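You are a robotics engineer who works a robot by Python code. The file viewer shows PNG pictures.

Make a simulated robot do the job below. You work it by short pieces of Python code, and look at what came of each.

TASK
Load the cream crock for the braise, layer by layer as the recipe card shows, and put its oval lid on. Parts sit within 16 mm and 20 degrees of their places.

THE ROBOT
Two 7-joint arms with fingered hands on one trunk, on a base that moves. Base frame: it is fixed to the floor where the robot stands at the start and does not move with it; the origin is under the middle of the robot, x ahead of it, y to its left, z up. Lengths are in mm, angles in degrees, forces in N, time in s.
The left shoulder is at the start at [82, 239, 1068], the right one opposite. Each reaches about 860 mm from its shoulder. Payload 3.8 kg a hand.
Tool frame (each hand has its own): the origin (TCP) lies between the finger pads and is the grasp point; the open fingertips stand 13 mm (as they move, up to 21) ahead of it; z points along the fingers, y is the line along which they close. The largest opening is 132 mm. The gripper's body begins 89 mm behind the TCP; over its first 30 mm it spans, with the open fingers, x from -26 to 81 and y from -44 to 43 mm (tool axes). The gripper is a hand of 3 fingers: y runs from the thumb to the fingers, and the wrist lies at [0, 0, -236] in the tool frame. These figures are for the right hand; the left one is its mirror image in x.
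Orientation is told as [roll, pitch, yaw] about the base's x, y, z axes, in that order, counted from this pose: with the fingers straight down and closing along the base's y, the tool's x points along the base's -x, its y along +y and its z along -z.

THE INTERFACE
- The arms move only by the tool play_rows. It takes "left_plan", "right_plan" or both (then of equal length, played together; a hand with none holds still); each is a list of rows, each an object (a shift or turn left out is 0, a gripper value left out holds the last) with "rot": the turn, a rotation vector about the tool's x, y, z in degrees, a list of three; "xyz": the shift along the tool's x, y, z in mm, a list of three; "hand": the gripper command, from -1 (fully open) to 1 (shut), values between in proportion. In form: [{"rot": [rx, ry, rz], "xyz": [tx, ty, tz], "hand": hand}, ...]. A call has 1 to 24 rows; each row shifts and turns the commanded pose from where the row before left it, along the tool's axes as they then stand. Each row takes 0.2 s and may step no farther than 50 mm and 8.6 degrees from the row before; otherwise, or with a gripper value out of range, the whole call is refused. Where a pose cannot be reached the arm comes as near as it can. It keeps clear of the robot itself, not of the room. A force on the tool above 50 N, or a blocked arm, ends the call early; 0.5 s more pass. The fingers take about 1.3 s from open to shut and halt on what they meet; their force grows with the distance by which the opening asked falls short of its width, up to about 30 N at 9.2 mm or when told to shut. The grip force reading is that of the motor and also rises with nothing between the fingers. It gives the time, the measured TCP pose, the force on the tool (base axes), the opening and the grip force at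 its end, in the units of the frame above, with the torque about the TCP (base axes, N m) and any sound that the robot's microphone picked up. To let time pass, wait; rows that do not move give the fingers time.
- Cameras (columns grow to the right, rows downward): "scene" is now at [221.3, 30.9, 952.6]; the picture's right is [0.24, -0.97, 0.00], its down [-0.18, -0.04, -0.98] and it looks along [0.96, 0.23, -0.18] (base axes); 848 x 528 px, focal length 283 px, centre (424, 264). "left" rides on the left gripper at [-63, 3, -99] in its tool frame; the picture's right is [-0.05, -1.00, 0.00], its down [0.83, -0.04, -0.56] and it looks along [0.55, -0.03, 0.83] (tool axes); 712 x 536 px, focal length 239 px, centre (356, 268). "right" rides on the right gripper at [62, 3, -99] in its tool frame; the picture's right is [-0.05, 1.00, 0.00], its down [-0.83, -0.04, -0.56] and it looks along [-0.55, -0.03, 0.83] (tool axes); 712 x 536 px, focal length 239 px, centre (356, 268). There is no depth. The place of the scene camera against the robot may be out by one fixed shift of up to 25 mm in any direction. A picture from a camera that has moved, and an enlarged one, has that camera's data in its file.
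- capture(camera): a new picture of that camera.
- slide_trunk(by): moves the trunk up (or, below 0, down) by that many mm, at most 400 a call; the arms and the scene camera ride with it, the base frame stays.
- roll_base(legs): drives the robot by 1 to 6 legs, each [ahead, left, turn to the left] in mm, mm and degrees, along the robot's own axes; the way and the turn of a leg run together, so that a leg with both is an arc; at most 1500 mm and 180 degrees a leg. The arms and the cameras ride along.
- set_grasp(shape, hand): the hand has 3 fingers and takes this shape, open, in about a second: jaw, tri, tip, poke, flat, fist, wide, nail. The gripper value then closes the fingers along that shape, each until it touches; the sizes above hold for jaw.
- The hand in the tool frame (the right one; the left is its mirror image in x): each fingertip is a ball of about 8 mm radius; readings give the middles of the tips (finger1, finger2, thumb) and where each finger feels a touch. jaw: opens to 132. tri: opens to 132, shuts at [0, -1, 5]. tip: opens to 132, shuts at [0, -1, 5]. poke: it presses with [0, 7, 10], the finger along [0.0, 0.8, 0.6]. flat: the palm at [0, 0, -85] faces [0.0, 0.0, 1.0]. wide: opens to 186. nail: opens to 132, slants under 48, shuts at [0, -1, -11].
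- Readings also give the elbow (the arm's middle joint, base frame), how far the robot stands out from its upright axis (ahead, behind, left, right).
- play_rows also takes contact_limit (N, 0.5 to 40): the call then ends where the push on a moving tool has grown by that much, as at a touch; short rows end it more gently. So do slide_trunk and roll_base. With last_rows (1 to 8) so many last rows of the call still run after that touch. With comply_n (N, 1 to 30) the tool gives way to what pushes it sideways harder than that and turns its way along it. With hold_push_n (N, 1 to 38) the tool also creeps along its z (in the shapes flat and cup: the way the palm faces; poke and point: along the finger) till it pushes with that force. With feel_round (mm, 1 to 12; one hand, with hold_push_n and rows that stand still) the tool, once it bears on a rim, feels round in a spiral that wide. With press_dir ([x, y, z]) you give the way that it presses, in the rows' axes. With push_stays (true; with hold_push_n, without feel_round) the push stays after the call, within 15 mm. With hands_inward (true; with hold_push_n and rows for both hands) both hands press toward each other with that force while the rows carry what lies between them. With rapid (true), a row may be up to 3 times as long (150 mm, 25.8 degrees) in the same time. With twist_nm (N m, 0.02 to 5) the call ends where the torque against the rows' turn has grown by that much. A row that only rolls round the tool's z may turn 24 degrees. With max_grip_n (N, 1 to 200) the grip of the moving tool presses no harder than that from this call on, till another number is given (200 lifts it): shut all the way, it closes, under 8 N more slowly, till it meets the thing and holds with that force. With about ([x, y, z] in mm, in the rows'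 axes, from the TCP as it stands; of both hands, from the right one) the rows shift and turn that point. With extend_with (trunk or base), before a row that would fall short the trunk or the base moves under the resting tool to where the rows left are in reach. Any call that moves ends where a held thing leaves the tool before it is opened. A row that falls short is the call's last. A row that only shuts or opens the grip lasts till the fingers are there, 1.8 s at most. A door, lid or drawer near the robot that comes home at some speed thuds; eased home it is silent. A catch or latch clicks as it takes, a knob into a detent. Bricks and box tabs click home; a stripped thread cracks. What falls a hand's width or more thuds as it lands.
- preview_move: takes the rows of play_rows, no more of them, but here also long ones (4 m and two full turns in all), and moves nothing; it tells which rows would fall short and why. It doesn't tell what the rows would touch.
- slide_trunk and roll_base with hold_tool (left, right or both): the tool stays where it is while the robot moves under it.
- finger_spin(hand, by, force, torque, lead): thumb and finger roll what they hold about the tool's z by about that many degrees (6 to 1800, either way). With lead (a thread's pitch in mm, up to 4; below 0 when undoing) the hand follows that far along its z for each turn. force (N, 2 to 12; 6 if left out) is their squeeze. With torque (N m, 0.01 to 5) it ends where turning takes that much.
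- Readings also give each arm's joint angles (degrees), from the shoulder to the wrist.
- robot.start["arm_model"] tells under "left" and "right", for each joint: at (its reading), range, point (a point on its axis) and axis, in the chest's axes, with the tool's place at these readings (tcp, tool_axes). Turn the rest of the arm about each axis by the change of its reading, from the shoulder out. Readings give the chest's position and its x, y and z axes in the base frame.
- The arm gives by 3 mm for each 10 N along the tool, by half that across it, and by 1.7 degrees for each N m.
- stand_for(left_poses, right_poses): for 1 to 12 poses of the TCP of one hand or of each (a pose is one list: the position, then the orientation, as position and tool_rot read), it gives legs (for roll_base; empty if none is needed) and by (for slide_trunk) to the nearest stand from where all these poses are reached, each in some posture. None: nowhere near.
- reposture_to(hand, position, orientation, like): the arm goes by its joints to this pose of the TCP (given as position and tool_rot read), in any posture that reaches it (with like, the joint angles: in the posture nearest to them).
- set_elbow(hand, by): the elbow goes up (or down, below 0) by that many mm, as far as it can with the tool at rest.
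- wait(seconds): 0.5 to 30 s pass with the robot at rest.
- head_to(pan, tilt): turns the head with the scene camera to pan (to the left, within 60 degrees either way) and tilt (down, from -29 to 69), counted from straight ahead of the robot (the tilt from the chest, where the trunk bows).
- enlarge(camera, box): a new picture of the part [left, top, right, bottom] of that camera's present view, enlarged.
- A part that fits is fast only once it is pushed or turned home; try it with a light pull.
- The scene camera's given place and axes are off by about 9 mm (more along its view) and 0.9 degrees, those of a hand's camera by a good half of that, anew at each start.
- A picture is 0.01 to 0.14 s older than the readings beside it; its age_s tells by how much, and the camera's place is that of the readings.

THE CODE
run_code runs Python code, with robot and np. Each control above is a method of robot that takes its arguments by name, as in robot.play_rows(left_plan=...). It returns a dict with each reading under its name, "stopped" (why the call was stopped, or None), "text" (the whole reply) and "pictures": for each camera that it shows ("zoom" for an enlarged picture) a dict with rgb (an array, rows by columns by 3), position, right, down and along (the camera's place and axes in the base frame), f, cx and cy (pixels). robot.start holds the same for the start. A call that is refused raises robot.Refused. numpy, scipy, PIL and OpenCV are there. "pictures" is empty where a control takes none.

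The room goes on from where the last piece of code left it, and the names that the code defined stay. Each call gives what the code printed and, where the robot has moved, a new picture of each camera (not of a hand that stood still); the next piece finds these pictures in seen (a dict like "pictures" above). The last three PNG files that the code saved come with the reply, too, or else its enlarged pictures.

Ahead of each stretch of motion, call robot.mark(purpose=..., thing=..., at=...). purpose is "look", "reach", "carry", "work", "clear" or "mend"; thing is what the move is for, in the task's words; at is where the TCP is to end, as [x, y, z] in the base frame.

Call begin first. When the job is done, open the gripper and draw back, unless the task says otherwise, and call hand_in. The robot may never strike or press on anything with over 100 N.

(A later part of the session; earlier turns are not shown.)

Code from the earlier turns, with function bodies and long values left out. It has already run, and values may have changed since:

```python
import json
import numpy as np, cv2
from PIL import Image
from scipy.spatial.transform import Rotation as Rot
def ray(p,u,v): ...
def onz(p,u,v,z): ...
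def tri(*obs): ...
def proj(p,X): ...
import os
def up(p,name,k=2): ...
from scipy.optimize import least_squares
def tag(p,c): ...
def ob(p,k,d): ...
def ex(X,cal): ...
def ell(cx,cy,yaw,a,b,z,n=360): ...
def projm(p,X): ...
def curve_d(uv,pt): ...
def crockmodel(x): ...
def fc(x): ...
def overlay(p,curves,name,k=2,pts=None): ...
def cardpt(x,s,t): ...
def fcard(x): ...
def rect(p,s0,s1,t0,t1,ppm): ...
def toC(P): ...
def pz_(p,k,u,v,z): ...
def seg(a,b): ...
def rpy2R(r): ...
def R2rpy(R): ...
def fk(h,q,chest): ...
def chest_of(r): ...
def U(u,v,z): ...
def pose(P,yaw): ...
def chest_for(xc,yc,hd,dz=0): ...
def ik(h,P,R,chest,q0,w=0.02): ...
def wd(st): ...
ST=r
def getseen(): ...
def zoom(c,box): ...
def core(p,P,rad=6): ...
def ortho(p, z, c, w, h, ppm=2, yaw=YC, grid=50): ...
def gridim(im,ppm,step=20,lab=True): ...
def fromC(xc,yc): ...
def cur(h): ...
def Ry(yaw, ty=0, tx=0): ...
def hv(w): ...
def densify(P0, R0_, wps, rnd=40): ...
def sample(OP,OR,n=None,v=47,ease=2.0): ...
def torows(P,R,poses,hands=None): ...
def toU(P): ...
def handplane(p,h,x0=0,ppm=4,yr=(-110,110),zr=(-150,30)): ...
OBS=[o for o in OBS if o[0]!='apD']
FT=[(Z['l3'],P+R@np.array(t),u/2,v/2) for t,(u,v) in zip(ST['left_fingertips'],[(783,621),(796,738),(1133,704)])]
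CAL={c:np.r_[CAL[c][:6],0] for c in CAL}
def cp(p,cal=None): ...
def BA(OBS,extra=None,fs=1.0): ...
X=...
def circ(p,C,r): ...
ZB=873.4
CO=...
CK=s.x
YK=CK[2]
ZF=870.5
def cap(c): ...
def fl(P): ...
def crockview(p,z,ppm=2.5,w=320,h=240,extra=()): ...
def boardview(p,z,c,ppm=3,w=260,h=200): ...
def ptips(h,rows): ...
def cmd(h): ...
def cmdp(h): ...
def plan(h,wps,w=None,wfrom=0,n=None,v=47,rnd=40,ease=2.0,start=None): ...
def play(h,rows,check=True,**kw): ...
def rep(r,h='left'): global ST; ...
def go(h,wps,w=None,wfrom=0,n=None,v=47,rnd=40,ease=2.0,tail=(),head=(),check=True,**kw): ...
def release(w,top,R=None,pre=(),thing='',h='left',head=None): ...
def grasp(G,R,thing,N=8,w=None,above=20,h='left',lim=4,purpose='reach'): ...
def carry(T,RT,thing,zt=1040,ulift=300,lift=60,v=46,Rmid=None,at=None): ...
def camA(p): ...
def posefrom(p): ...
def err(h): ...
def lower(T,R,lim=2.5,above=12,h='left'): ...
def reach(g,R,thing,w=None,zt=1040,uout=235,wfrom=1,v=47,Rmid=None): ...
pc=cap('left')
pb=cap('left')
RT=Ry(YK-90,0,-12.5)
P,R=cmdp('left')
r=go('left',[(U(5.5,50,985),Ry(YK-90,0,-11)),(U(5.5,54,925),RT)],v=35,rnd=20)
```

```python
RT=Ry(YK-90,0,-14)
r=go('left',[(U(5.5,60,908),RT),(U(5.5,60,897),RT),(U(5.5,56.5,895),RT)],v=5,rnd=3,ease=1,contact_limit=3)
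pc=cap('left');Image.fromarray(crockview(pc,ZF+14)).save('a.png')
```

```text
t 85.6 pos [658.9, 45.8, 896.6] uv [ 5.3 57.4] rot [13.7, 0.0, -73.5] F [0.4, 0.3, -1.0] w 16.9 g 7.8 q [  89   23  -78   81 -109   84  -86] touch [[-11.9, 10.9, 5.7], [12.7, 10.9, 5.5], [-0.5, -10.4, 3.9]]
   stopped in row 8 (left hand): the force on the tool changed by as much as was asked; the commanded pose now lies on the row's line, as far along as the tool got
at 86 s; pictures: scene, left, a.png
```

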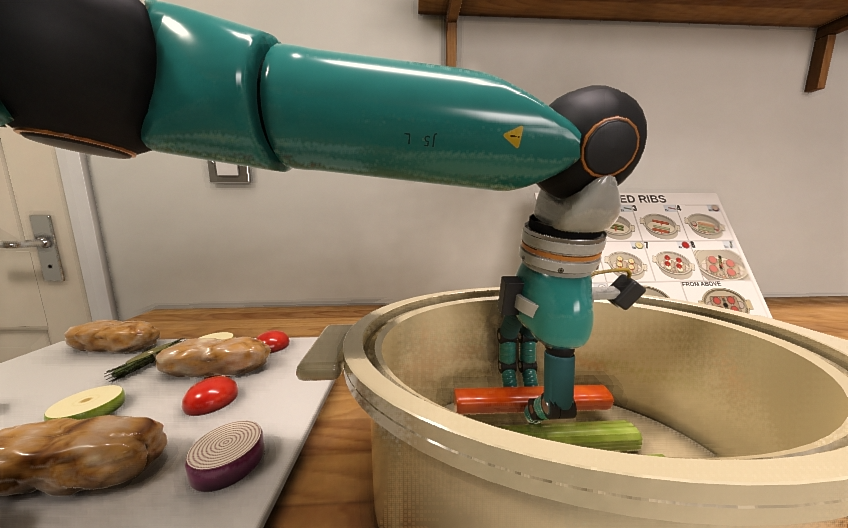

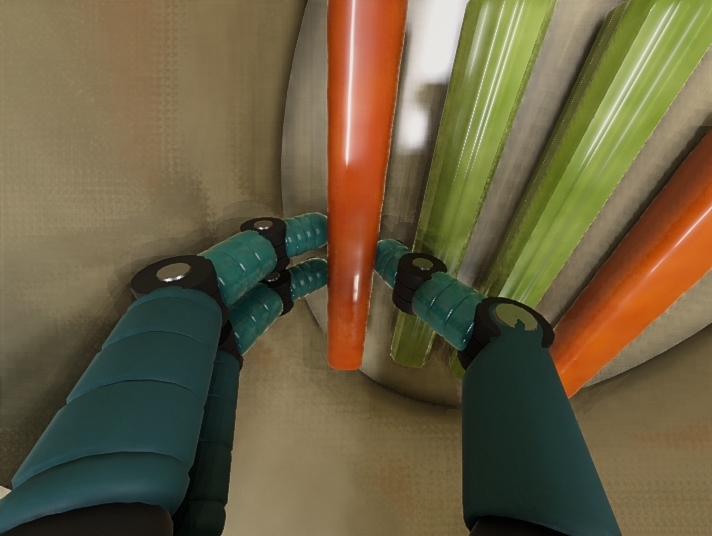

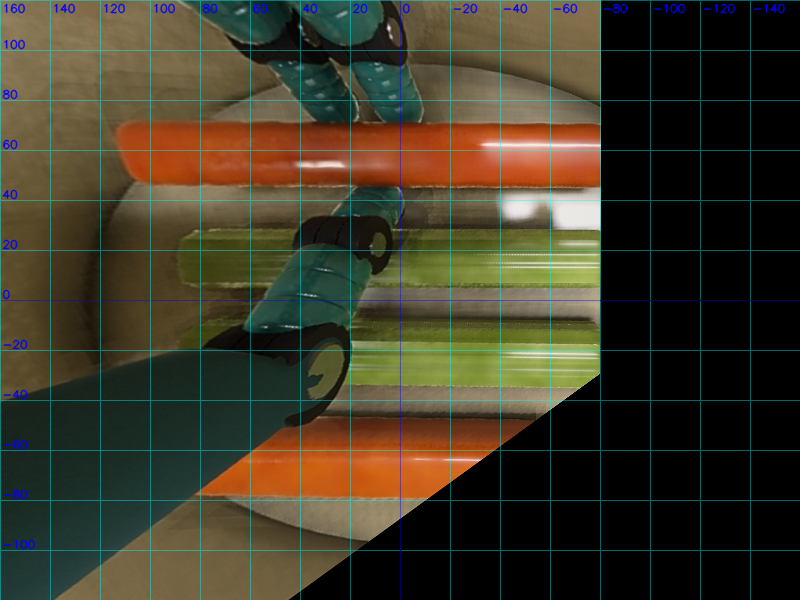

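```python
P,R=cmdp('left');dv=U(0,1,0)-U(0,0,0)
r=release(24.5,U(20,30,1030),R=Ry(YK-90,0,-6),pre=[(P+1.5*dv+[0,0,30],R)],thing='carrot stick',head=[dict(xyz=fl(R.T@(1.5*dv))),dict(hand=hv(24.5))][:0]+[dict(hand=hv(24.5))])
pc=cap('left');Image.fromarray(crockview(pc,ZF+14)).save('a.png')
def handpts(w,h='left'):
    yt=w/2+8.4;I=lambda a:np.interp(yt,[17,30.4,74],a)
    F=[(yt,5),(yt+I([13.5,15,0]),I([-14,-12,-18])),(I([43,55,72]),I([-46,-44,-52])),(31,-88)]
    Th=[(-yt,4),(-yt-I([9,7.5,0]),-15),(-I([46,53,72]),I([-46,-45,-52])),(-30,-88)]
    out=[]
    for x,ch_ in((12,F),(-12,F),(0,Th)):
        for k,(ra,rb) in enumerate([(8.2,9),(10,10.5),(11,11.5)]):
            for t in np.linspace(0,1,5): out.append((x,ch_[k][0]+(ch_[k+1][0]-ch_[k][0])*t,ch_[k][1]+(ch_[k+1][1]-ch_[k][1])*t,ra+(rb-ra)*t))
    for y in(-22,0,22):
        for x in(-5,5): out+=[(x,y,-112,24),(x,y*.7,-130,24)]
    s=-1 if h=='left' else 1
    for y in(-5,9): out+=[(s*66,y,-102,14),(s*70,y,-115,13)]
    out+=[(-s*30,0,-122,12),(0,0,-165,34),(0,0,-200,32),(0,0,-236,42)]
    return np.array(out)
_t=np.linspace(0,2*np.pi,720);_E=np.c_[145*np.cos(_t),107*np.sin(_t)]
def toUv(Pw):
    y=np.radians(CK[2]);d=Pw[:,:2]-CK[:2];return np.c_[-d[:,0]*np.sin(y)+d[:,1]*np.cos(y),d[:,0]*np.cos(y)+d[:,1]*np.sin(y),Pw[:,2]]
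def sd_crock(Q):
    d=np.sqrt(((Q[:,None,:2]-_E[None])**2).sum(2)).min(1)*np.where((Q[:,0]/145)**2+(Q[:,1]/107)**2<1,1,-1)
    def quad(a,b): return np.where((a>0)&(b>0),np.hypot(a,b),np.maximum(a,b))
    return np.minimum(np.minimum(quad(d,Q[:,2]-987),quad(d+10,Q[:,2]-997)),Q[:,2]-ZF)
def sd_box(Q,c,hs,rr=0):
    q=np.abs(Q-c)-(np.array(hs)-rr);return np.linalg.norm(np.maximum(q,0),axis=1)+np.minimum(q.max(1),0)-rr
STK=[(1,-58.5),(1,-17),(1,16),(0,58)]
def sd_sticks(Q): return np.min([sd_box(Q,np.array([u,v,ZF+9]),(81,11,9),2) for u,v in STK],0)
def clear(P,R,w,sds,h='left',verbose=False):
    H=handpts(w,h);Q=toUv(P+H[:,:3]@R.T);out=[]
    for f in sds:
        d=f(Q)-H[:,3];out.append(round(float(d.min()),1))
        if verbose: print(f.__name__,H[d.argmin()].round(),Q[d.argmin()].round(),out[-1])
    return out
for ty in(0,20,30,40,50):
  for dy in(0,-10,-20):
    print(ty,dy,[(u,clear(U(u,0,ZF+z),Ry(YK-90+dy,ty),59,[sd_crock,sd_sticks])) for u,z in[(100,30),(105,26),(110,22)]])
print(Ry(YK-90,30)[:,2],U(1,0,0)-U(0,0,0))
```

```text
t 88.5 pos [628.6, 53.4, 1031.4] uv [21.3 30.5] rot [5.9, -0.1, -73.4] F [0.1, -0.2, 0.4] w 22.6 g 0.1 q [ 98  30 -67  84 -92  97 -89] touch None
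0 0 [(100, [-3.7, 6.7]), (105, [-7.3, 8.3]), (110, [-11.4, 10.9])]
0 -10 [(100, [-0.4, 3.5]), (105, [-4.0, 3.0]), (110, [-7.7, 5.3])]
0 -20 [(100, [-5.7, 0.9]), (105, [-9.5, -2.0]), (110, [-13.6, -1.4])]
20 0 [(100, [6.3, 5.4]), (105, [2.6, 6.6]), (110, [-1.2, 8.8])]
20 -10 [(100, [8.0, 2.3]), (105, [4.8, 3.1]), (110, [1.5, 3.4])]
20 -20 [(100, [1.3, -1.2]), (105, [-2.1, -2.2]), (110, [-5.7, 0.7])]
30 0 [(100, [8.4, 4.6]), (105, [4.8, 5.4]), (110, [1.1, 6.1])]
30 -10 [(100, [11.2, 2.7]), (105, [7.5, 1.8]), (110, [3.5, 0.8])]
30 -20 [(100, [3.8, -1.5]), (105, [0.6, -1.0]), (110, [-2.7, 1.4])]
40 0 [(100, [10.3, 3.4]), (105, [6.3, 2.9]), (110, [2.3, 3.8])]
40 -10 [(100, [10.3, 1.6]), (105, [6.3, -0.1]), (110, [2.3, -2.0])]
40 -20 [(100, [5.8, -1.2]), (105, [2.8, 0.5]), (110, [-0.3, -0.7])]
50 0 [(100, [9.4, 1.6]), (105, [5.4, 0.4]), (110, [1.4, 0.5])]
50 -10 [(100, [9.4, 0.2]), (105, [5.4, -2.5]), (110, [1.4, -4.5])]
50 -20 [(100, [7.2, -0.2]), (105, [4.4, 0.0]), (110, [1.4, -2.7])]
[-0.14  0.48 -0.87] [-0.29  0.96  0.  ]
at 89 s; pictures: scene, left, a.png
```

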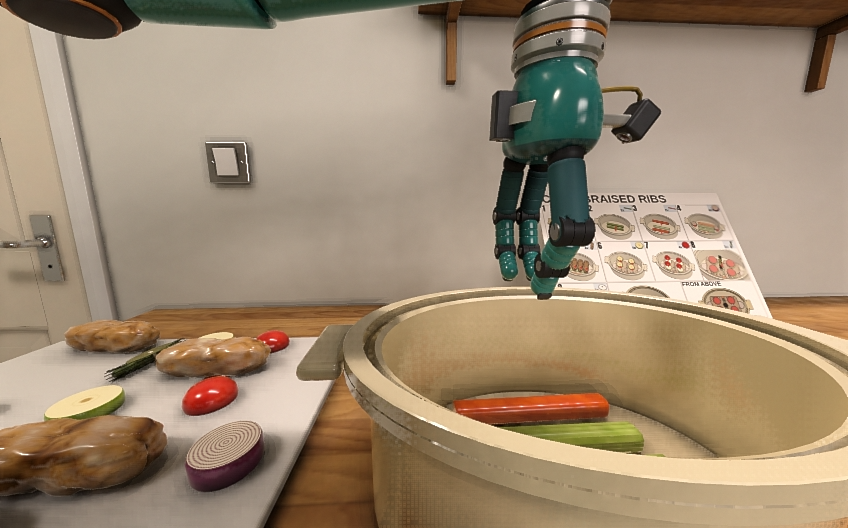

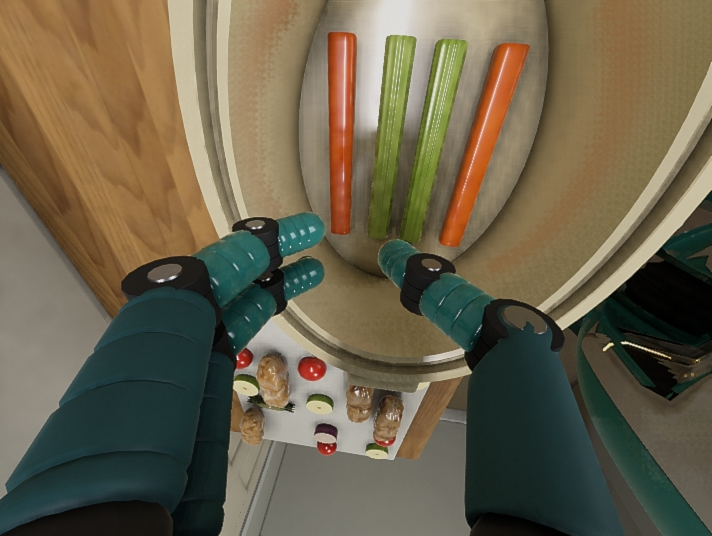

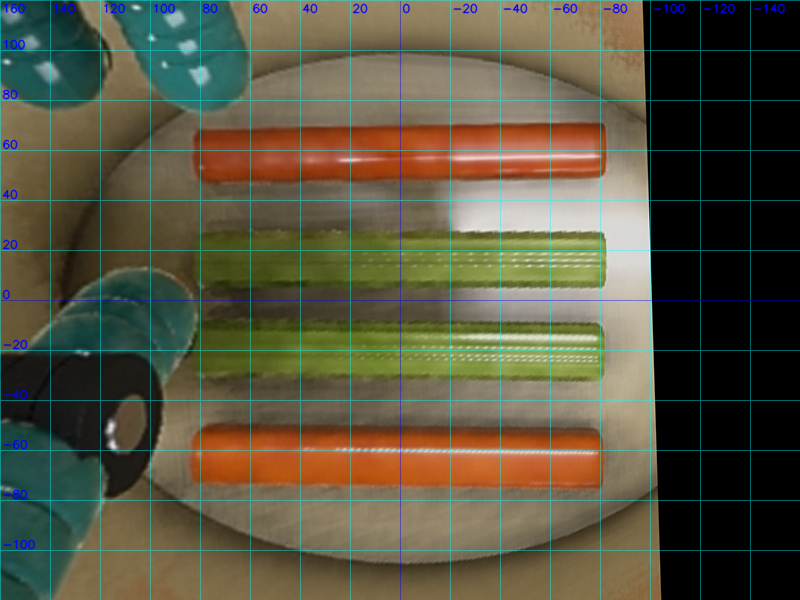

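```python
def loadpic(fn):
    d=json.load(open('pics/'+fn+'.json'));d={k:(np.array(v) if isinstance(v,list) else v) for k,v in d.items()};d['rgb']=np.array(Image.open('pics/'+fn+'.png').convert('RGB'));d['cam']=fn.split('_')[1];return d
LP={}
for f in sorted(os.listdir('pics')):
    if f.endswith('_left.json'):
        p=loadpic(f[:-5]);Pm,Rm=posefrom(p)
        if abs(toU(Pm)[0])<150: LP[f[:-5]]=p;print(f,toU(Pm).round(1),Pm[2].round(1),R2rpy(Rm).round(1),p.get('age_s'))
from scipy.ndimage import map_coordinates,gaussian_filter
def edgepts(p,C,sign,rng=5,step=6,thr=4,k=1):
    q=cp(p);g=gaussian_filter(p['rgb'].astype(float).mean(2),0.7);H,W=g.shape
    rgb=gaussian_filter(p['rgb'].astype(float),(1,1,0));bad=(rgb[...,1]>rgb[...,0]+3)|(rgb.mean(2)<38)|(rgb[...,0]>1.75*rgb[...,1]+5)
    bad=cv2.dilate(bad.astype(np.uint8),np.ones((9,9)))>0
    ok=(C-q['position'])@q['along']>20;uv=projm(q,C);cen=C.mean(0);uo=projm(q,C+(C-cen)*0.01);out=[]
    for i in range(0,len(C),step):
        if not(ok[i] and ok[(i+1)%len(C)]): continue
        u,v=uv[i]
        if not(rng+2<u<W-rng-2 and rng+2<v<H-rng-2) or bad[int(v),int(u)]: continue
        t=uv[(i+1)%len(C)]-uv[i];n=np.array([t[1],-t[0]])/np.linalg.norm(t);n*=np.sign(n@(uo[i]-uv[i]))
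        ss=np.arange(-rng,rng+.01,.25);pr=map_coordinates(g,[v+ss*n[1]-.5,u+ss*n[0]-.5],order=1);d=np.gradient(pr,.25)
        d=d*sign if sign else np.abs(d);j=d.argmax()
        if d[j]>thr and 0<j<len(ss)-1: out.append(uv[i]+ss[j]*n)
    return np.array(out).reshape(-1,2)
M=crockmodel(CK);p=pc
E={n:edgepts(p,M[n],sg,rng=r_) for n,sg,r_ in[('floor',0,6),('open',1,7),('rim',-1,7)]}
a=cv2.resize(p['rgb'],None,fx=1.6,fy=1.6,interpolation=cv2.INTER_CUBIC)
for n in E:
    C=M[n][(M[n]-cp(p)['position'])@cp(p)['along']>20]
    for u in projm(cp(p),C)[::2]: cv2.circle(a,(int(u[0]*1.6),int(u[1]*1.6)),0,(0,0,255),-1)
    for u in E[n]: cv2.circle(a,(int(u[0]*1.6),int(u[1]*1.6)),2,(255,0,0),-1)
Image.fromarray(a).save('a.png')
```

```text
052_left.json [-38.1  21.8] 906.2 [ -0.1   0.3 106.3] 0.043
054_left.json [-35.6  19.9] 884.3 [ -0.1  -0.2 106.3] 0.046
056_left.json [-17.2  19.6] 1029.1 [  0.3   0.  106.8] 0.044
078_left.json [  0.2 -16.2] 913.7 [  0.1   0.  106.3] 0.045
079_left.json [  0.2 -16.2] 913.7 [  0.1   0.  106.3] 0.045
084_left.json [  0.2 -16.2] 913.7 [  0.1   0.  106.3] 0.045
085_left.json [  0.2 -16.2] 913.7 [  0.1   0.  106.3] 0.045
086_left.json [  0.2 -16.2] 913.7 [  0.1   0.  106.3] 0.045
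089_left.json [ -0.2 -22.2] 893.0 [  0.1   0.1 106.2] 0.028
094_left.json [ 11.6 -16.8] 1034.1 [  0.1   0.2 106.2] 0.026
104_left.json [ 13.3 -53. ] 923.2 [ 12.6  -0.2 106.7] 0.036
109_left.json [ 21.5 -31.2] 1030.9 [  6.4  -0.1 106.3] 0.05
121_left.json [ 6.2 55. ] 924.8 [ 12.6   0.1 -73.4] 0.043
124_left.json [ 6.9 55.8] 895.8 [ 13.7  -0.1 -73.5] 0.051
125_left.json [ 6.9 55.8] 895.8 [ 13.7  -0.1 -73.5] 0.051
131_left.json [22.5 30.3] 1031.5 [  5.9  -0.1 -73.6] 0.05
132_left.json [22.5 30.3] 1031.5 [  5.9  -0.1 -73.6] 0.05
at 89 s; pictures: a.png
```

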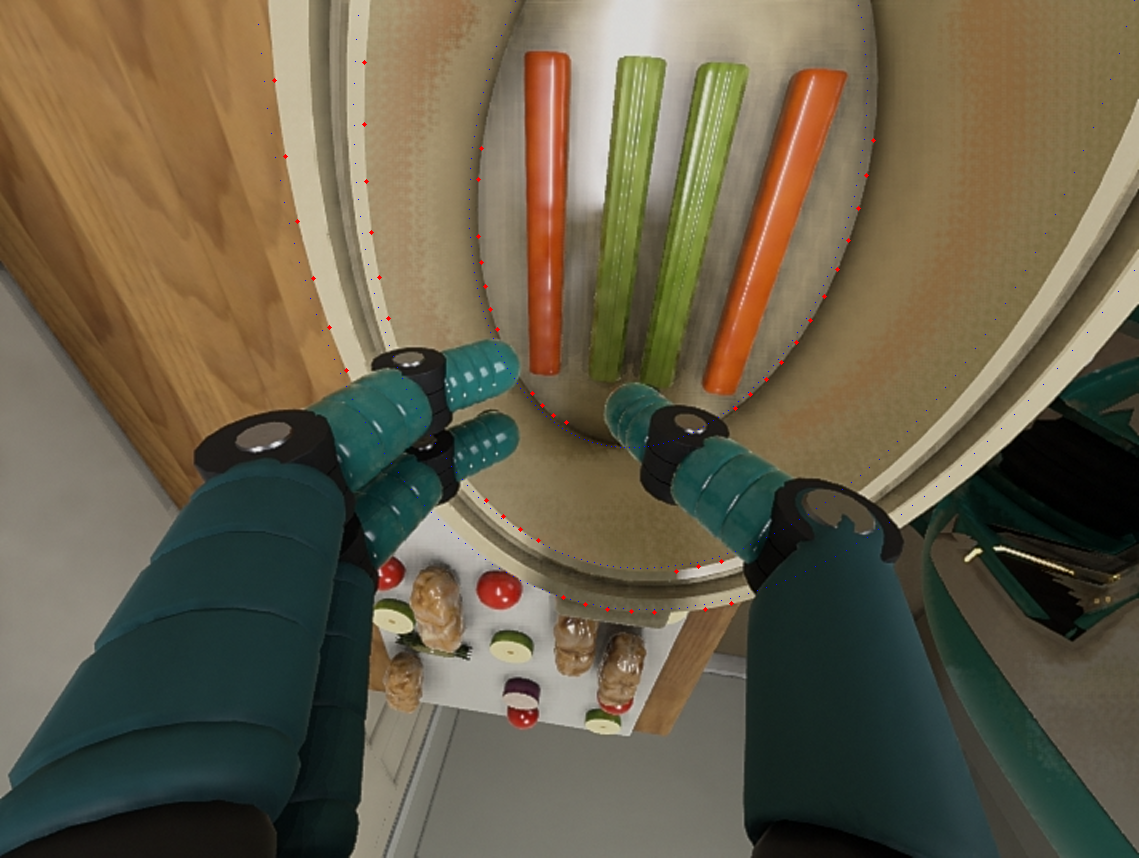

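```python
use=['052_left','056_left','079_left','094_left','104_left','109_left','121_left','132_left']
def collect(pics,CKx,rf=5,ro=10,PN=None):
    M=crockmodel(CKx);out=[]
    for i,p in enumerate(pics):
        for n,sg,r_ in[('floor',0,rf),('open',1,ro),('rim',-1,ro)]:
            e=edgepts(p,M[n],sg,rng=r_,step=7)
            if len(e): out.append((i,n,e))
    return out
def ell_res(q,e,cx,cy,yaw,a,b,z):
    d=q['along']+np.outer((e[:,0]-q['cx'])/q['f'],q['right'])+np.outer((e[:,1]-q['cy'])/q['f'],q['down'])
    Pw=q['position']+d*((z-q['position'][2])/d[:,2])[:,None];y=np.radians(yaw);dx,dy=Pw[:,0]-cx,Pw[:,1]-cy
    u=-dx*np.sin(y)+dy*np.cos(y);v=dx*np.cos(y)+dy*np.sin(y);k=np.sqrt((u/a)**2+(v/b)**2);g=np.c_[u/a**2,v/b**2];gn=np.linalg.norm(g,axis=1);res=(k-1)*k/gn
    nw=np.c_[-g[:,0]*np.sin(y)+g[:,1]*np.cos(y),g[:,0]*np.cos(y)+g[:,1]*np.sin(y)]/gn[:,None]
    return res/np.sqrt(1+((d[:,:2]*nw).sum(1)/d[:,2])**2)
IDX=dict(rim=(3,4,5),open=(6,7,8),floor=(9,10,11),bot=(12,13,14))
def pert(q,x):
    q=dict(q);q['position']=q['position']+x[:3];Rr_=Rot.from_rotvec(np.radians(x[3:])).as_matrix()
    for k in('right','down','along'): q[k]=Rr_@q[k]
    return q
def joint(pics,ED):
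    names=sorted({o[0] for o in OBS});cams=['scene','left','right'];nX=3*len(names)
    sig={'scene':[12,12,14,.6,.6,.6,.5],'left':[2.5,2.5,5,.35,.35,.35,.5],'right':[2.5,2.5,5,.35,.35,.35,.5]}
    def f(x):
        cal={c:x[7*i:7*i+7] for i,c in enumerate(cams)};Xs=x[21:21+nX].reshape(-1,3);ck=x[21+nX:36+nX];pn=x[36+nX:].reshape(-1,6);r=[];cache={}
        def Q(p):
            if id(p) not in cache: cache[id(p)]=cp(p,cal)
            return cache[id(p)]
        for p,Xi,u,v,sg in [(p,Xs[names.index(n)],u,v,1.0 if n[0] in 'aoh' else 1.5) for n,p,u,v in OBS]+[(*t,1.0) for t in FT]:
            q=Q(p);r+=list((proj(q,Xi)-[u,v])*((Xi-q['position'])@q['along'])/p['f']/sg)
        for c in cams: r+=list(cal[c]/sig[c])
        Xd=dict(zip(names,Xs));r+=ex(Xd,cal);r+=[(Xd['bNR'][2]-ZB)/1,(ck[11]-ZF)/1,(ck[11]-ck[14]-7)/2]
        for n,p,k,pts in CO: r+=list(ell_res(Q(p),np.array(pts)/k,*ck[:3],*ck[list(IDX[n])])/2.0)
        qs=[pert(Q(p),pn[i]) for i,p in enumerate(pics)]
        for i,n,e in ED: r+=list(ell_res(qs[i],e,*ck[:3],*ck[list(IDX[n])])/1.0)
        r+=list((pn/[.8,.8,.8,.12,.12,.12]).ravel())
        return np.array(r)
    x0=np.r_[np.concatenate([CAL[c] for c in cams]),np.ravel([X[n] for n in names]),CK,np.zeros(6*len(pics))]
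    s=least_squares(f,x0,loss='cauchy',f_scale=1.5,max_nfev=25);x=s.x
    return {c:x[7*i:7*i+7] for i,c in enumerate(cams)},dict(zip(names,x[21:21+nX].reshape(-1,3))),x[21+nX:36+nX],x[36+nX:].reshape(-1,6),s
pics=[LP[k] for k in use];CK_old=CK.copy();CAL_old=dict(CAL)
for it in range(2):
    ED=collect(pics,CK,5,[12,7][it]);cal,X,CK,pn,s=joint(pics,ED);CAL.update(cal);print(cal,CK,s.cost,sum(len(e[2]) for e in ED))
print(pn);YK=CK[2]
overlay(LP['132_left'],[crockmodel(CK)[n] for n in('rim','open','floor')],'a.png',1);overlay(LP['109_left'],[crockmodel(CK)[n] for n in('rim','open','floor')],'b.png',1)
```

```text
{'scene': array([  4.69,  12.1 , -10.13,   0.31,   0.32,   0.19,  -0.04]), 'left': array([ 2.6 ,  1.56,  7.78, -0.31, -0.02, -0.5 ,  0.02]), 'right': array([-0.12,  2.83, -9.25,  0.1 ,  0.5 , -0.15, -0.07])} [603.34  24.55  16.33 171.24 125.27 996.5  145.5  106.89 987.34 144.99
 106.73 870.98 155.26 110.71 865.69] 113.39263314923802 397
{'scene': array([ 4.63, 12.09, -9.98,  0.31,  0.31,  0.18, -0.02]), 'left': array([ 2.28,  1.36,  7.61, -0.33,  0.01, -0.49,  0.05]), 'right': array([-0.16,  2.61, -9.11,  0.09,  0.51, -0.13, -0.07])} [603.03  24.78  16.33 170.66 125.28 996.6  145.16 106.76 987.62 145.15
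 106.72 870.9  155.07 110.62 865.94] 61.45942457919148 402
[[-0.94 -0.26 -0.11 -0.02  0.05 -0.01]
 [ 0.11  0.58  0.14  0.06 -0.    0.  ]
 [ 0.2   0.36  0.1   0.04 -0.02  0.01]
 [-0.51 -0.01 -0.38  0.02  0.03 -0.01]
 [ 0.07  0.03 -0.01 -0.   -0.01  0.01]
 [ 0.11 -0.53  0.05 -0.05 -0.02  0.01]
 [ 0.19 -0.13 -0.25 -0.03 -0.01  0.  ]
 [ 0.66  0.55 -0.14  0.06 -0.04 -0.02]]
at 89 s; pictures: a.png, b.png
```

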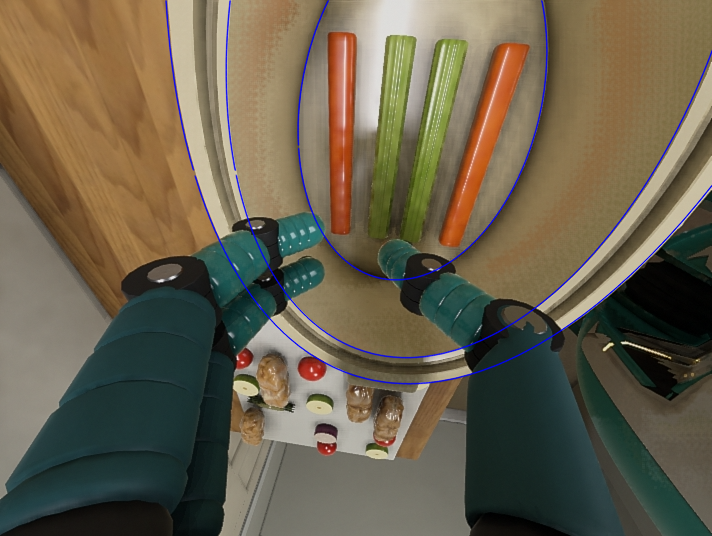

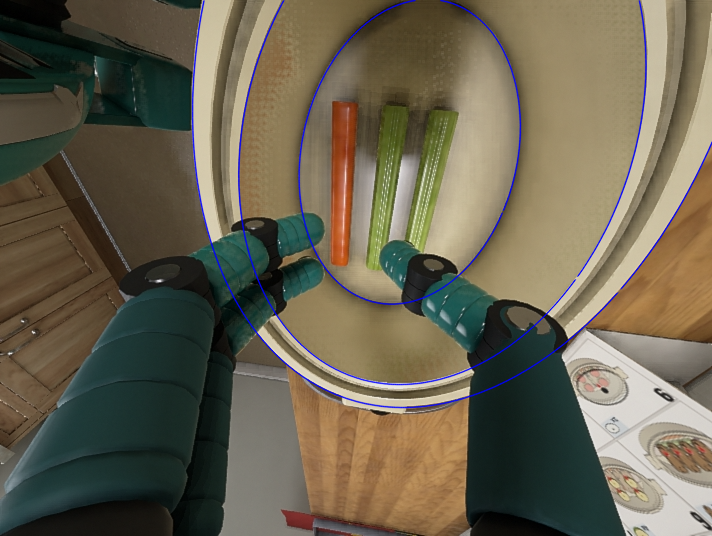

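```python
STK=[(1,-58),(1,-17),(1,19),(0,61.5)]
ch=chest_of(ST);q=np.array(ST['left_joint angles'])
for nm,T,RT in [('L',U(108.5,0,ZF+23),Ry(YK-98,30)),('R',U(-108.5,0,ZF+23),Ry(YK+82,30))]:
    qq,e=ik('left',T,RT,ch,q if nm=='L' else q+[0,0,0,0,0,0,180]);print(nm,qq.round(),round(e,2),fk('left',qq,ch)[2][3].round(),clear(T,RT,59,[sd_crock,sd_sticks],verbose=True))
P,R=cmdp('left');print(robot.preview_move(left_plan=plan('left',[(U(95,0,1040),Ry(YK-98,30)),(U(108.5,0,ZF+23),Ry(YK-98,30))]))['text'])
print(X['onB'],toC(X['onB']),toC(X['onA']))
```

```text
sd_crock [-12.  38.   5.   8.] [ 95.  36. 883.] 4.5
sd_sticks [-12.  50. -13.  10.] [ 85.  47. 899.] 2.5
L [ 91.  21. -85.  81. -95. 107. -93.] 0.0 [ 503.  290. 1165.] [4.5, 2.5]
sd_crock [-12.  38.   5.   8.] [-95. -36. 883.] 4.5
sd_sticks [-12.  50. -13.  10.] [-85. -47. 899.] 2.1
R [  78.   20.  -66.   78. -102.   62.   77.] 0.01 [ 491.  309. 1101.] [4.5, 2.1]
every row is in reach
left fingertips at the last pose, as now bent (base frame): [[593.0, 125.0, 882.0], [591.0, 145.0, 894.0], [551.0, 128.0, 890.0]]
[514.79 616.44 894.08] [652.73 467.91] [600.69 153.11]
at 89 s; pictures: scene
```

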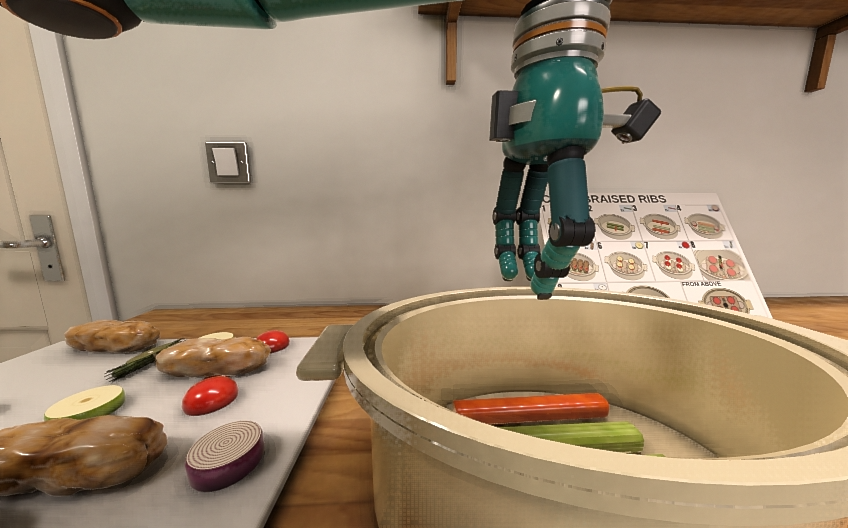

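```python
def discpose(c,R,zlow=9.3):
    # TCP so that the middle of the three tips is over c and the lowest tip centre is zlow above the board
    tips=np.array([[12,35,5.2],[-12,35,5.2],[0,-35,4.2]])@R.T;m=R@np.array([0,0,4.8])
    return np.r_[np.array(c[:2])-m[:2],ZB+zlow-tips[:,2].min()]
RG=Ry(-60,20);G=discpose(X['onB'],RG);print(G)
r=reach(G+[0,0,45],RG,'onion slice',w=68)
pb=cap('left');Image.fromarray(boardview(pb,ZB+22,(653,468),w=200,h=160)).save('b.png')
```

```text
[515.61 615.02 891.69]
t 92.0 pos [515.7, 613.0, 935.1] uv [589.   81.6] rot [0.1, 20.0, -60.1] F [-0.6, 0.4, 0.4] w 67.9 g 0.1 q [  66   95  -73   99  -95   88 -129] touch None
at 92 s; pictures: scene, left, b.png
```

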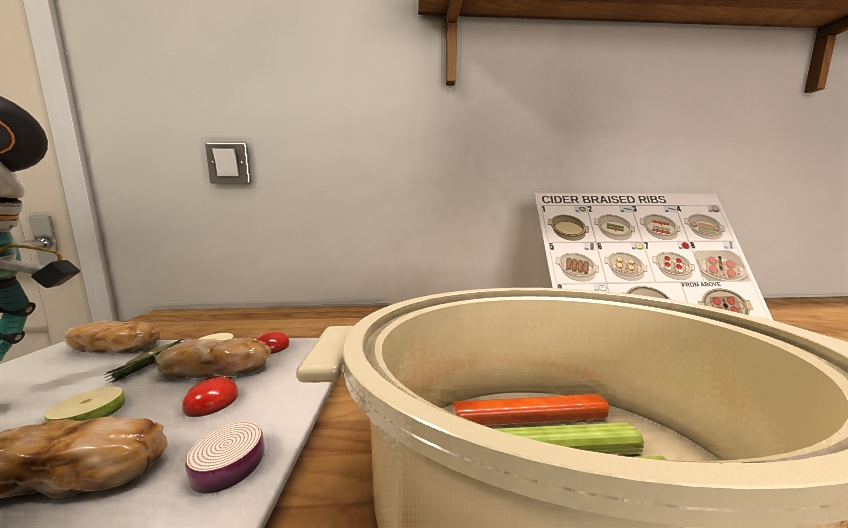

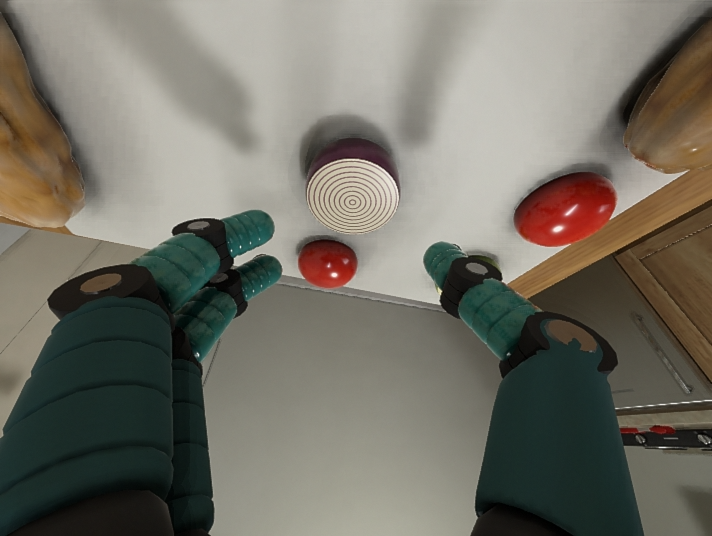

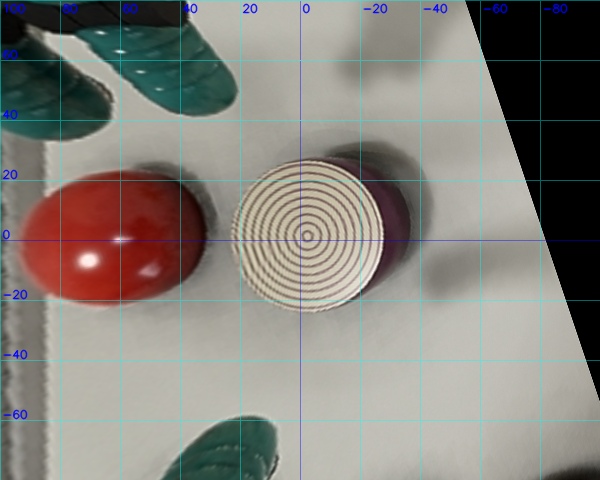

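```python
def grasp(G,R,thing,N=8,w=None,above=20,h='left',lim=4,purpose='reach'):
    robot.mark(purpose=purpose,thing=thing,at=fl(G))
    P0_,_=cmdp(h);above=min(above,0.7*np.linalg.norm(P0_-G))
    r=go(h,[(G+[0,0,above],R),(G,R)],w=w,v=10,rnd=6,ease=1,contact_limit=lim)
    if r['stopped']: return r
    return play(h,[dict(hand=1.0)],check=False,max_grip_n=N)
G=discpose(fromC(653.5,467),RG)
r=grasp(G,RG,'onion slice',N=7)
assert not r['stopped'] and 44<r['left_gripper_width']<58
print(r['left_fingertips'])
RT=Ry(YK-98,30)
r=carry(U(102,0,930),RT,'onion slice',zt=1045,ulift=250,at=U(108.5,0,ZF+22))
pc=cap('left');Image.fromarray(crockview(pc,ZF+16)).save('a.png')
```

```text
t 94.3 pos [516.9, 613.1, 891.3] uv [588.8  82.7] rot [0.2, 20.0, -60.1] F [0.3, 0.3, 0.7] w 67.9 g 0.0 q [  62   92  -74   97  -98   83 -128] touch None
t 95.7 pos [516.9, 613.3, 891.3] uv [589.   82.8] rot [0.2, 20.0, -60.1] F [0.3, 0.9, -0.6] w 47.0 g 7.1 q [  62   92  -74   97  -98   83 -128] touch [[-10.2, 26.6, 5.6], [9.4, 25.2, 5.8], [0.5, -25.1, 4.8]]
[[-12.4, 31.5, 6.1], [12.1, 30.7, 5.4], [0.1, -31.8, 3.6]]
t 99.4 pos [573.9, 122.5, 928.0] uv [102.   -0.5] rot [-0.1, 29.9, -81.5] F [0.0, 0.2, -1.4] w 46.0 g 7.2 q [ 107   21 -101   81  -76   95  -94] touch [[-9.7, 26.0, 5.8], [8.6, 25.8, 4.8], [-0.1, -25.7, 4.8]]
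at 99 s; pictures: scene, left, a.png
```

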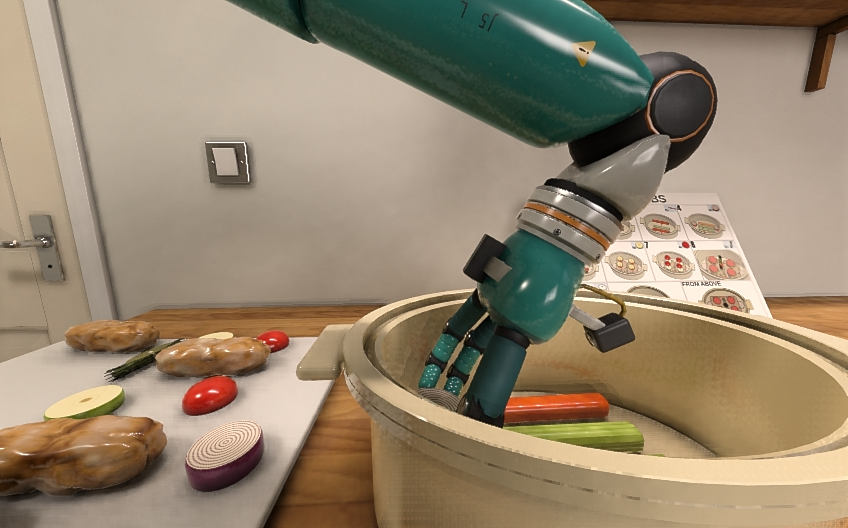

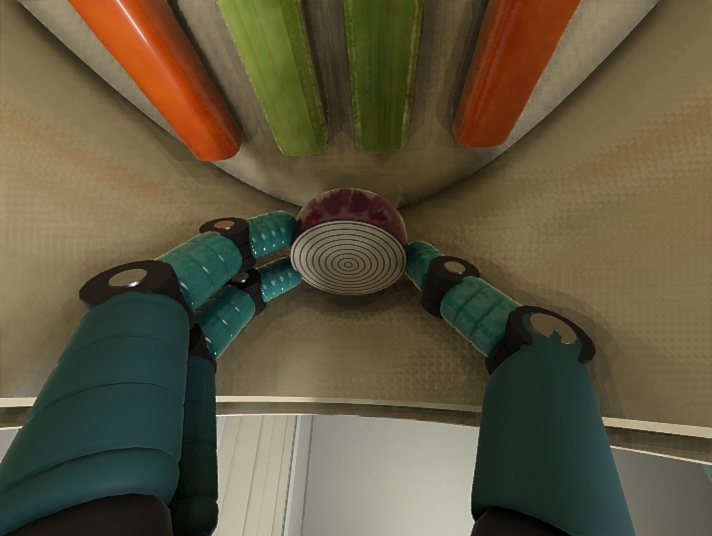

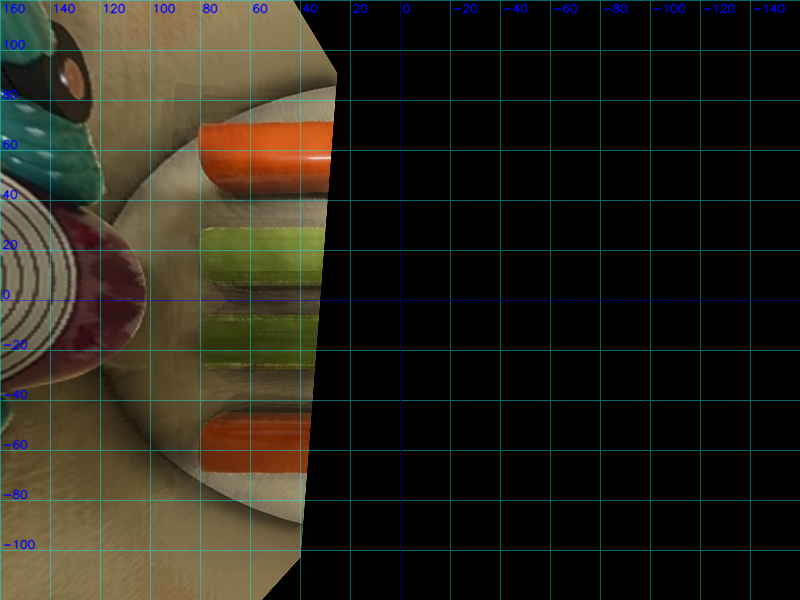

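```python
r=lower(U(108,0,ZF+23.5),RT,above=22)
```

```text
t 101.5 pos [573.2, 128.2, 894.1] uv [107.6   0.4] rot [-0.1, 29.9, -81.5] F [0.0, -0.3, -0.2] w 45.9 g 7.3 q [ 105   20 -104   80  -78   92  -94] touch [[-9.6, 26.2, 7.0], [9.9, 25.3, 5.6], [0.1, -24.5, 4.3]]
at 102 s; pictures: scene, left
```

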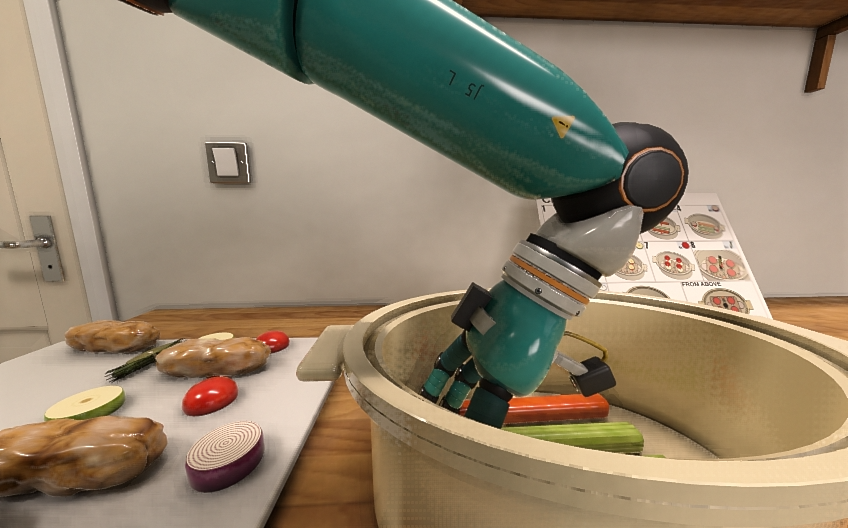

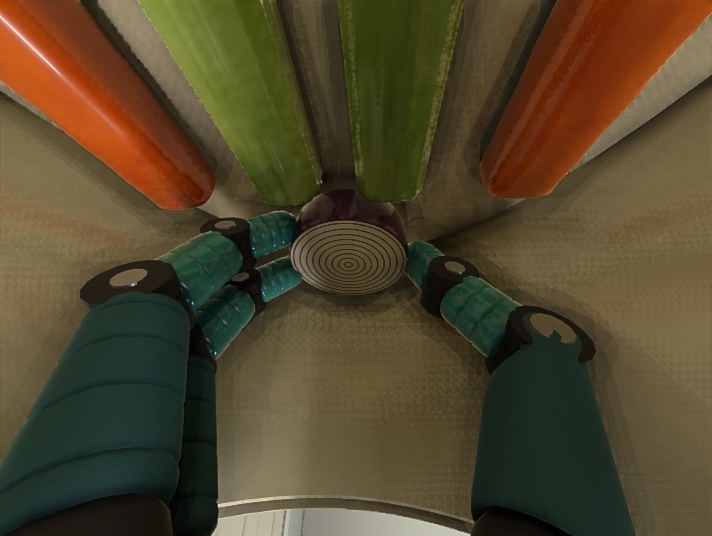

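```python
P,R=cmdp('left')
r=release(57,U(85,0,1030),R=Ry(YK-95,18),pre=[(U(106,0,930),R),(U(95,0,980),R)],thing='onion slice')
pc=cap('left');Image.fromarray(crockview(pc,ZF+20)).save('a.png')
for dy in(0,5,8,12): print(dy,clear(U(-108,0,ZF+23.5),Ry(YK-90+dy,-30),57,[sd_crock,sd_sticks]))
RG=Ry(-70,-20);G=discpose(fromC(600.7,153.1),RG)
def sd_handle(Q): return sd_box(Q,np.array([180,0,985]),(19,37,8))
print(clear(G,RG,68,[sd_handle],verbose=True),ik('left',G,RG,ch,np.array(ST['left_joint angles']))[0].round(),ik('left',U(-108,0,ZF+23.5),Ry(YK-82,-30),ch,np.array(ST['left_joint angles'])))
```

```text
t 104.0 pos [579.4, 105.6, 1033.6] uv [84.2  0. ] rot [0.2, 17.8, -78.5] F [0.0, -0.6, 0.3] w 56.2 g 0.0 q [114  31 -92  86 -70  95 -94] touch None
0 [2.9, 5.8]
5 [5.0, 3.6]
8 [5.0, 2.9]
12 [5.0, 2.8]
sd_handle [ -66.   -5. -102.   14.] [ 254.   16. 1010.] 43.5
[43.5] [  87.   84.  -99.  122.  -86.   44. -108.] (array([  91.17,   24.02,  -85.77,   85.01, -102.07,   47.43,  -71.35]), np.float64(0.01842510711339115))
at 104 s; pictures: scene, left, a.png
```

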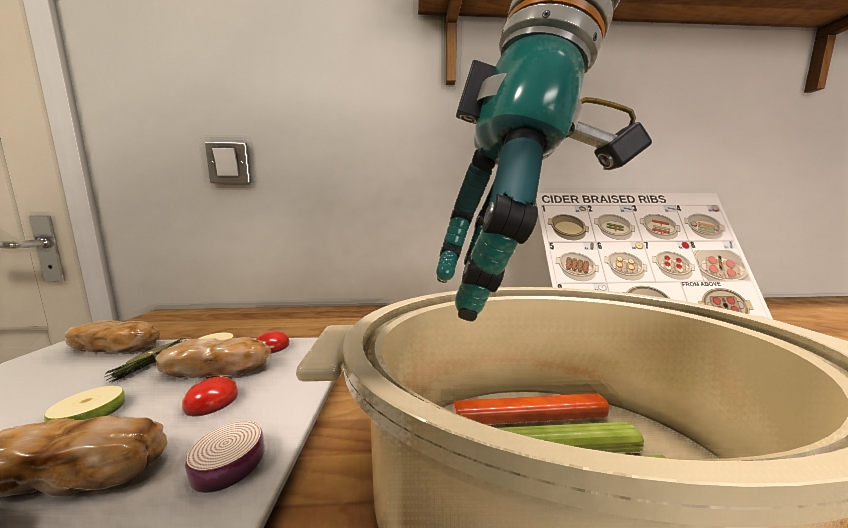

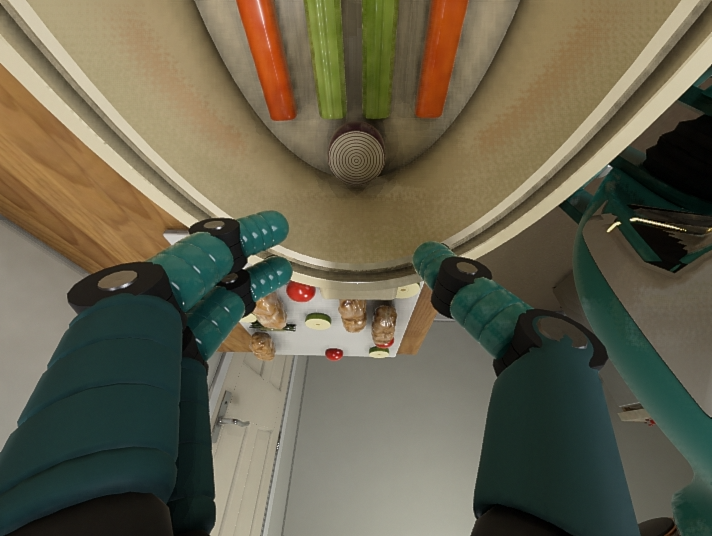

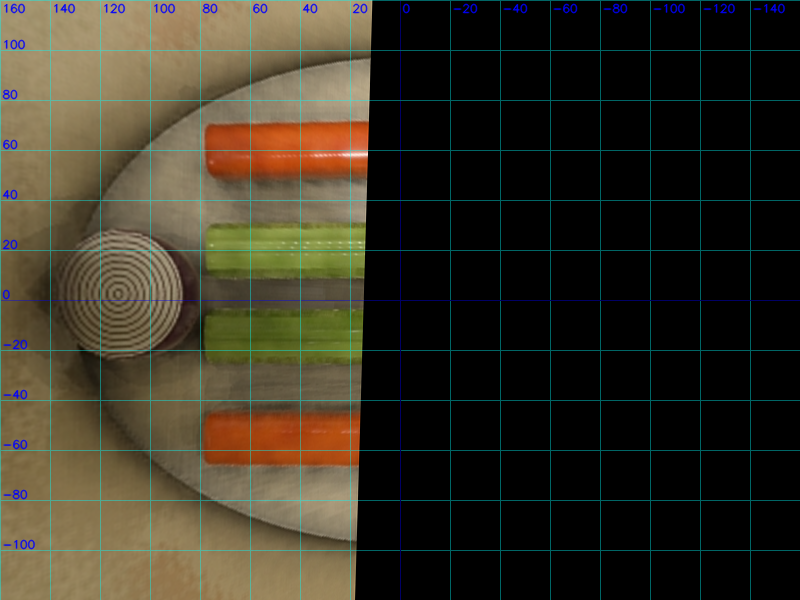

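```python
r=reach(G+[0,0,45],RG,'onion slice',w=66,uout=250,zt=1035)
pb=cap('left');Image.fromarray(boardview(pb,ZB+20.5,(600,155),w=200,h=160)).save('b.png')
```

```text
t 106.0 pos [542.7, 302.4, 936.5] uv [283.4  20.1] rot [-0.1, -20.4, -69.9] F [0.3, -0.5, 0.6] w 65.8 g 0.1 q [  88   88  -92  124  -80   50 -111] touch None
at 106 s; pictures: scene, left, b.png
```

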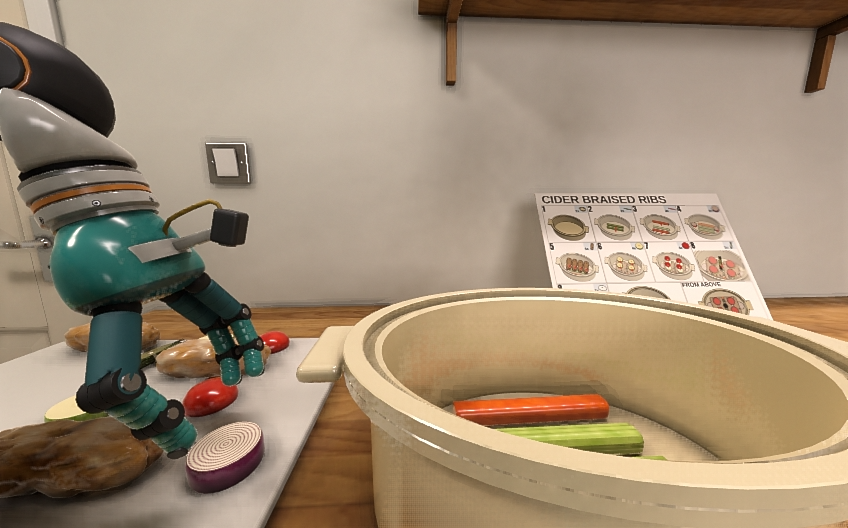

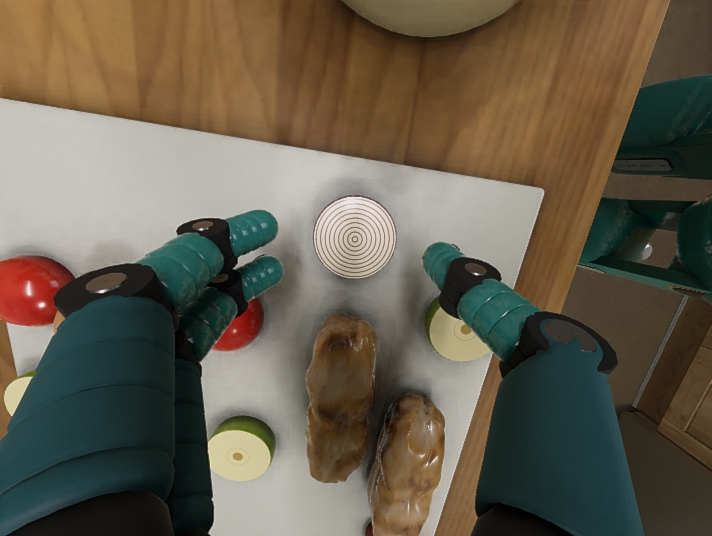

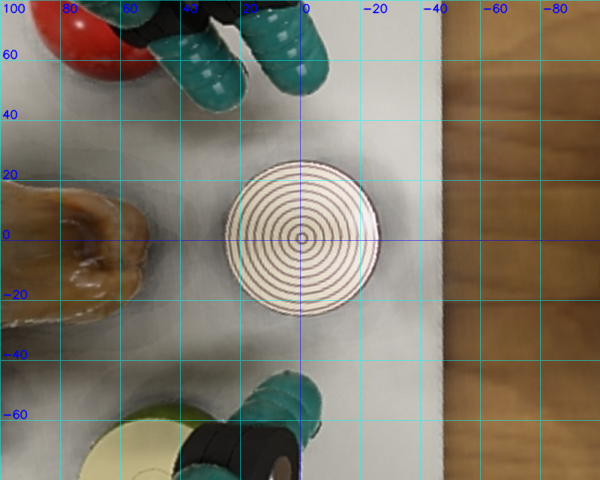

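```python
G=discpose(fromC(600.5,154.3),RG)
r=grasp(G,RG,'onion slice',N=7)
assert not r['stopped'] and 44<r['left_gripper_width']<58
RT=Ry(YK-83,-30)
r=carry(U(-101,0,932),RT,'onion slice',zt=1045,ulift=262,lift=80,at=U(-108.5,0,ZF+23))
pc=cap('left');Image.fromarray(crockview(pc,ZF+17)).save('a.png')
```

```text
t 108.2 pos [543.4, 302.3, 891.3] uv [283.1  20.8] rot [0.0, -20.2, -70.1] F [0.9, 0.1, -0.5] w 65.8 g 0.0 q [  83   84  -94  122  -86   45 -109] touch None
t 109.5 pos [543.5, 302.6, 891.4] uv [283.3  21. ] rot [0.0, -20.2, -70.0] F [0.7, -0.3, 0.8] w 46.7 g 7.7 q [  83   84  -94  122  -87   45 -109] touch [[-9.5, 26.2, 4.4], [9.2, 25.0, 6.7], [0.7, -25.0, 5.5]]
t 113.0 pos [630.2, -74.4, 931.6] uv [-102.8   -1.8] rot [0.3, -30.1, -66.8] F [-0.8, -0.9, -1.5] w 46.1 g 6.7 q [101  27 -93  88 -92  42 -72] touch [[-8.7, 26.2, 5.1], [9.0, 25.3, 6.6], [-0.5, -25.6, 5.6]]
at 113 s; pictures: scene, left, a.png
```

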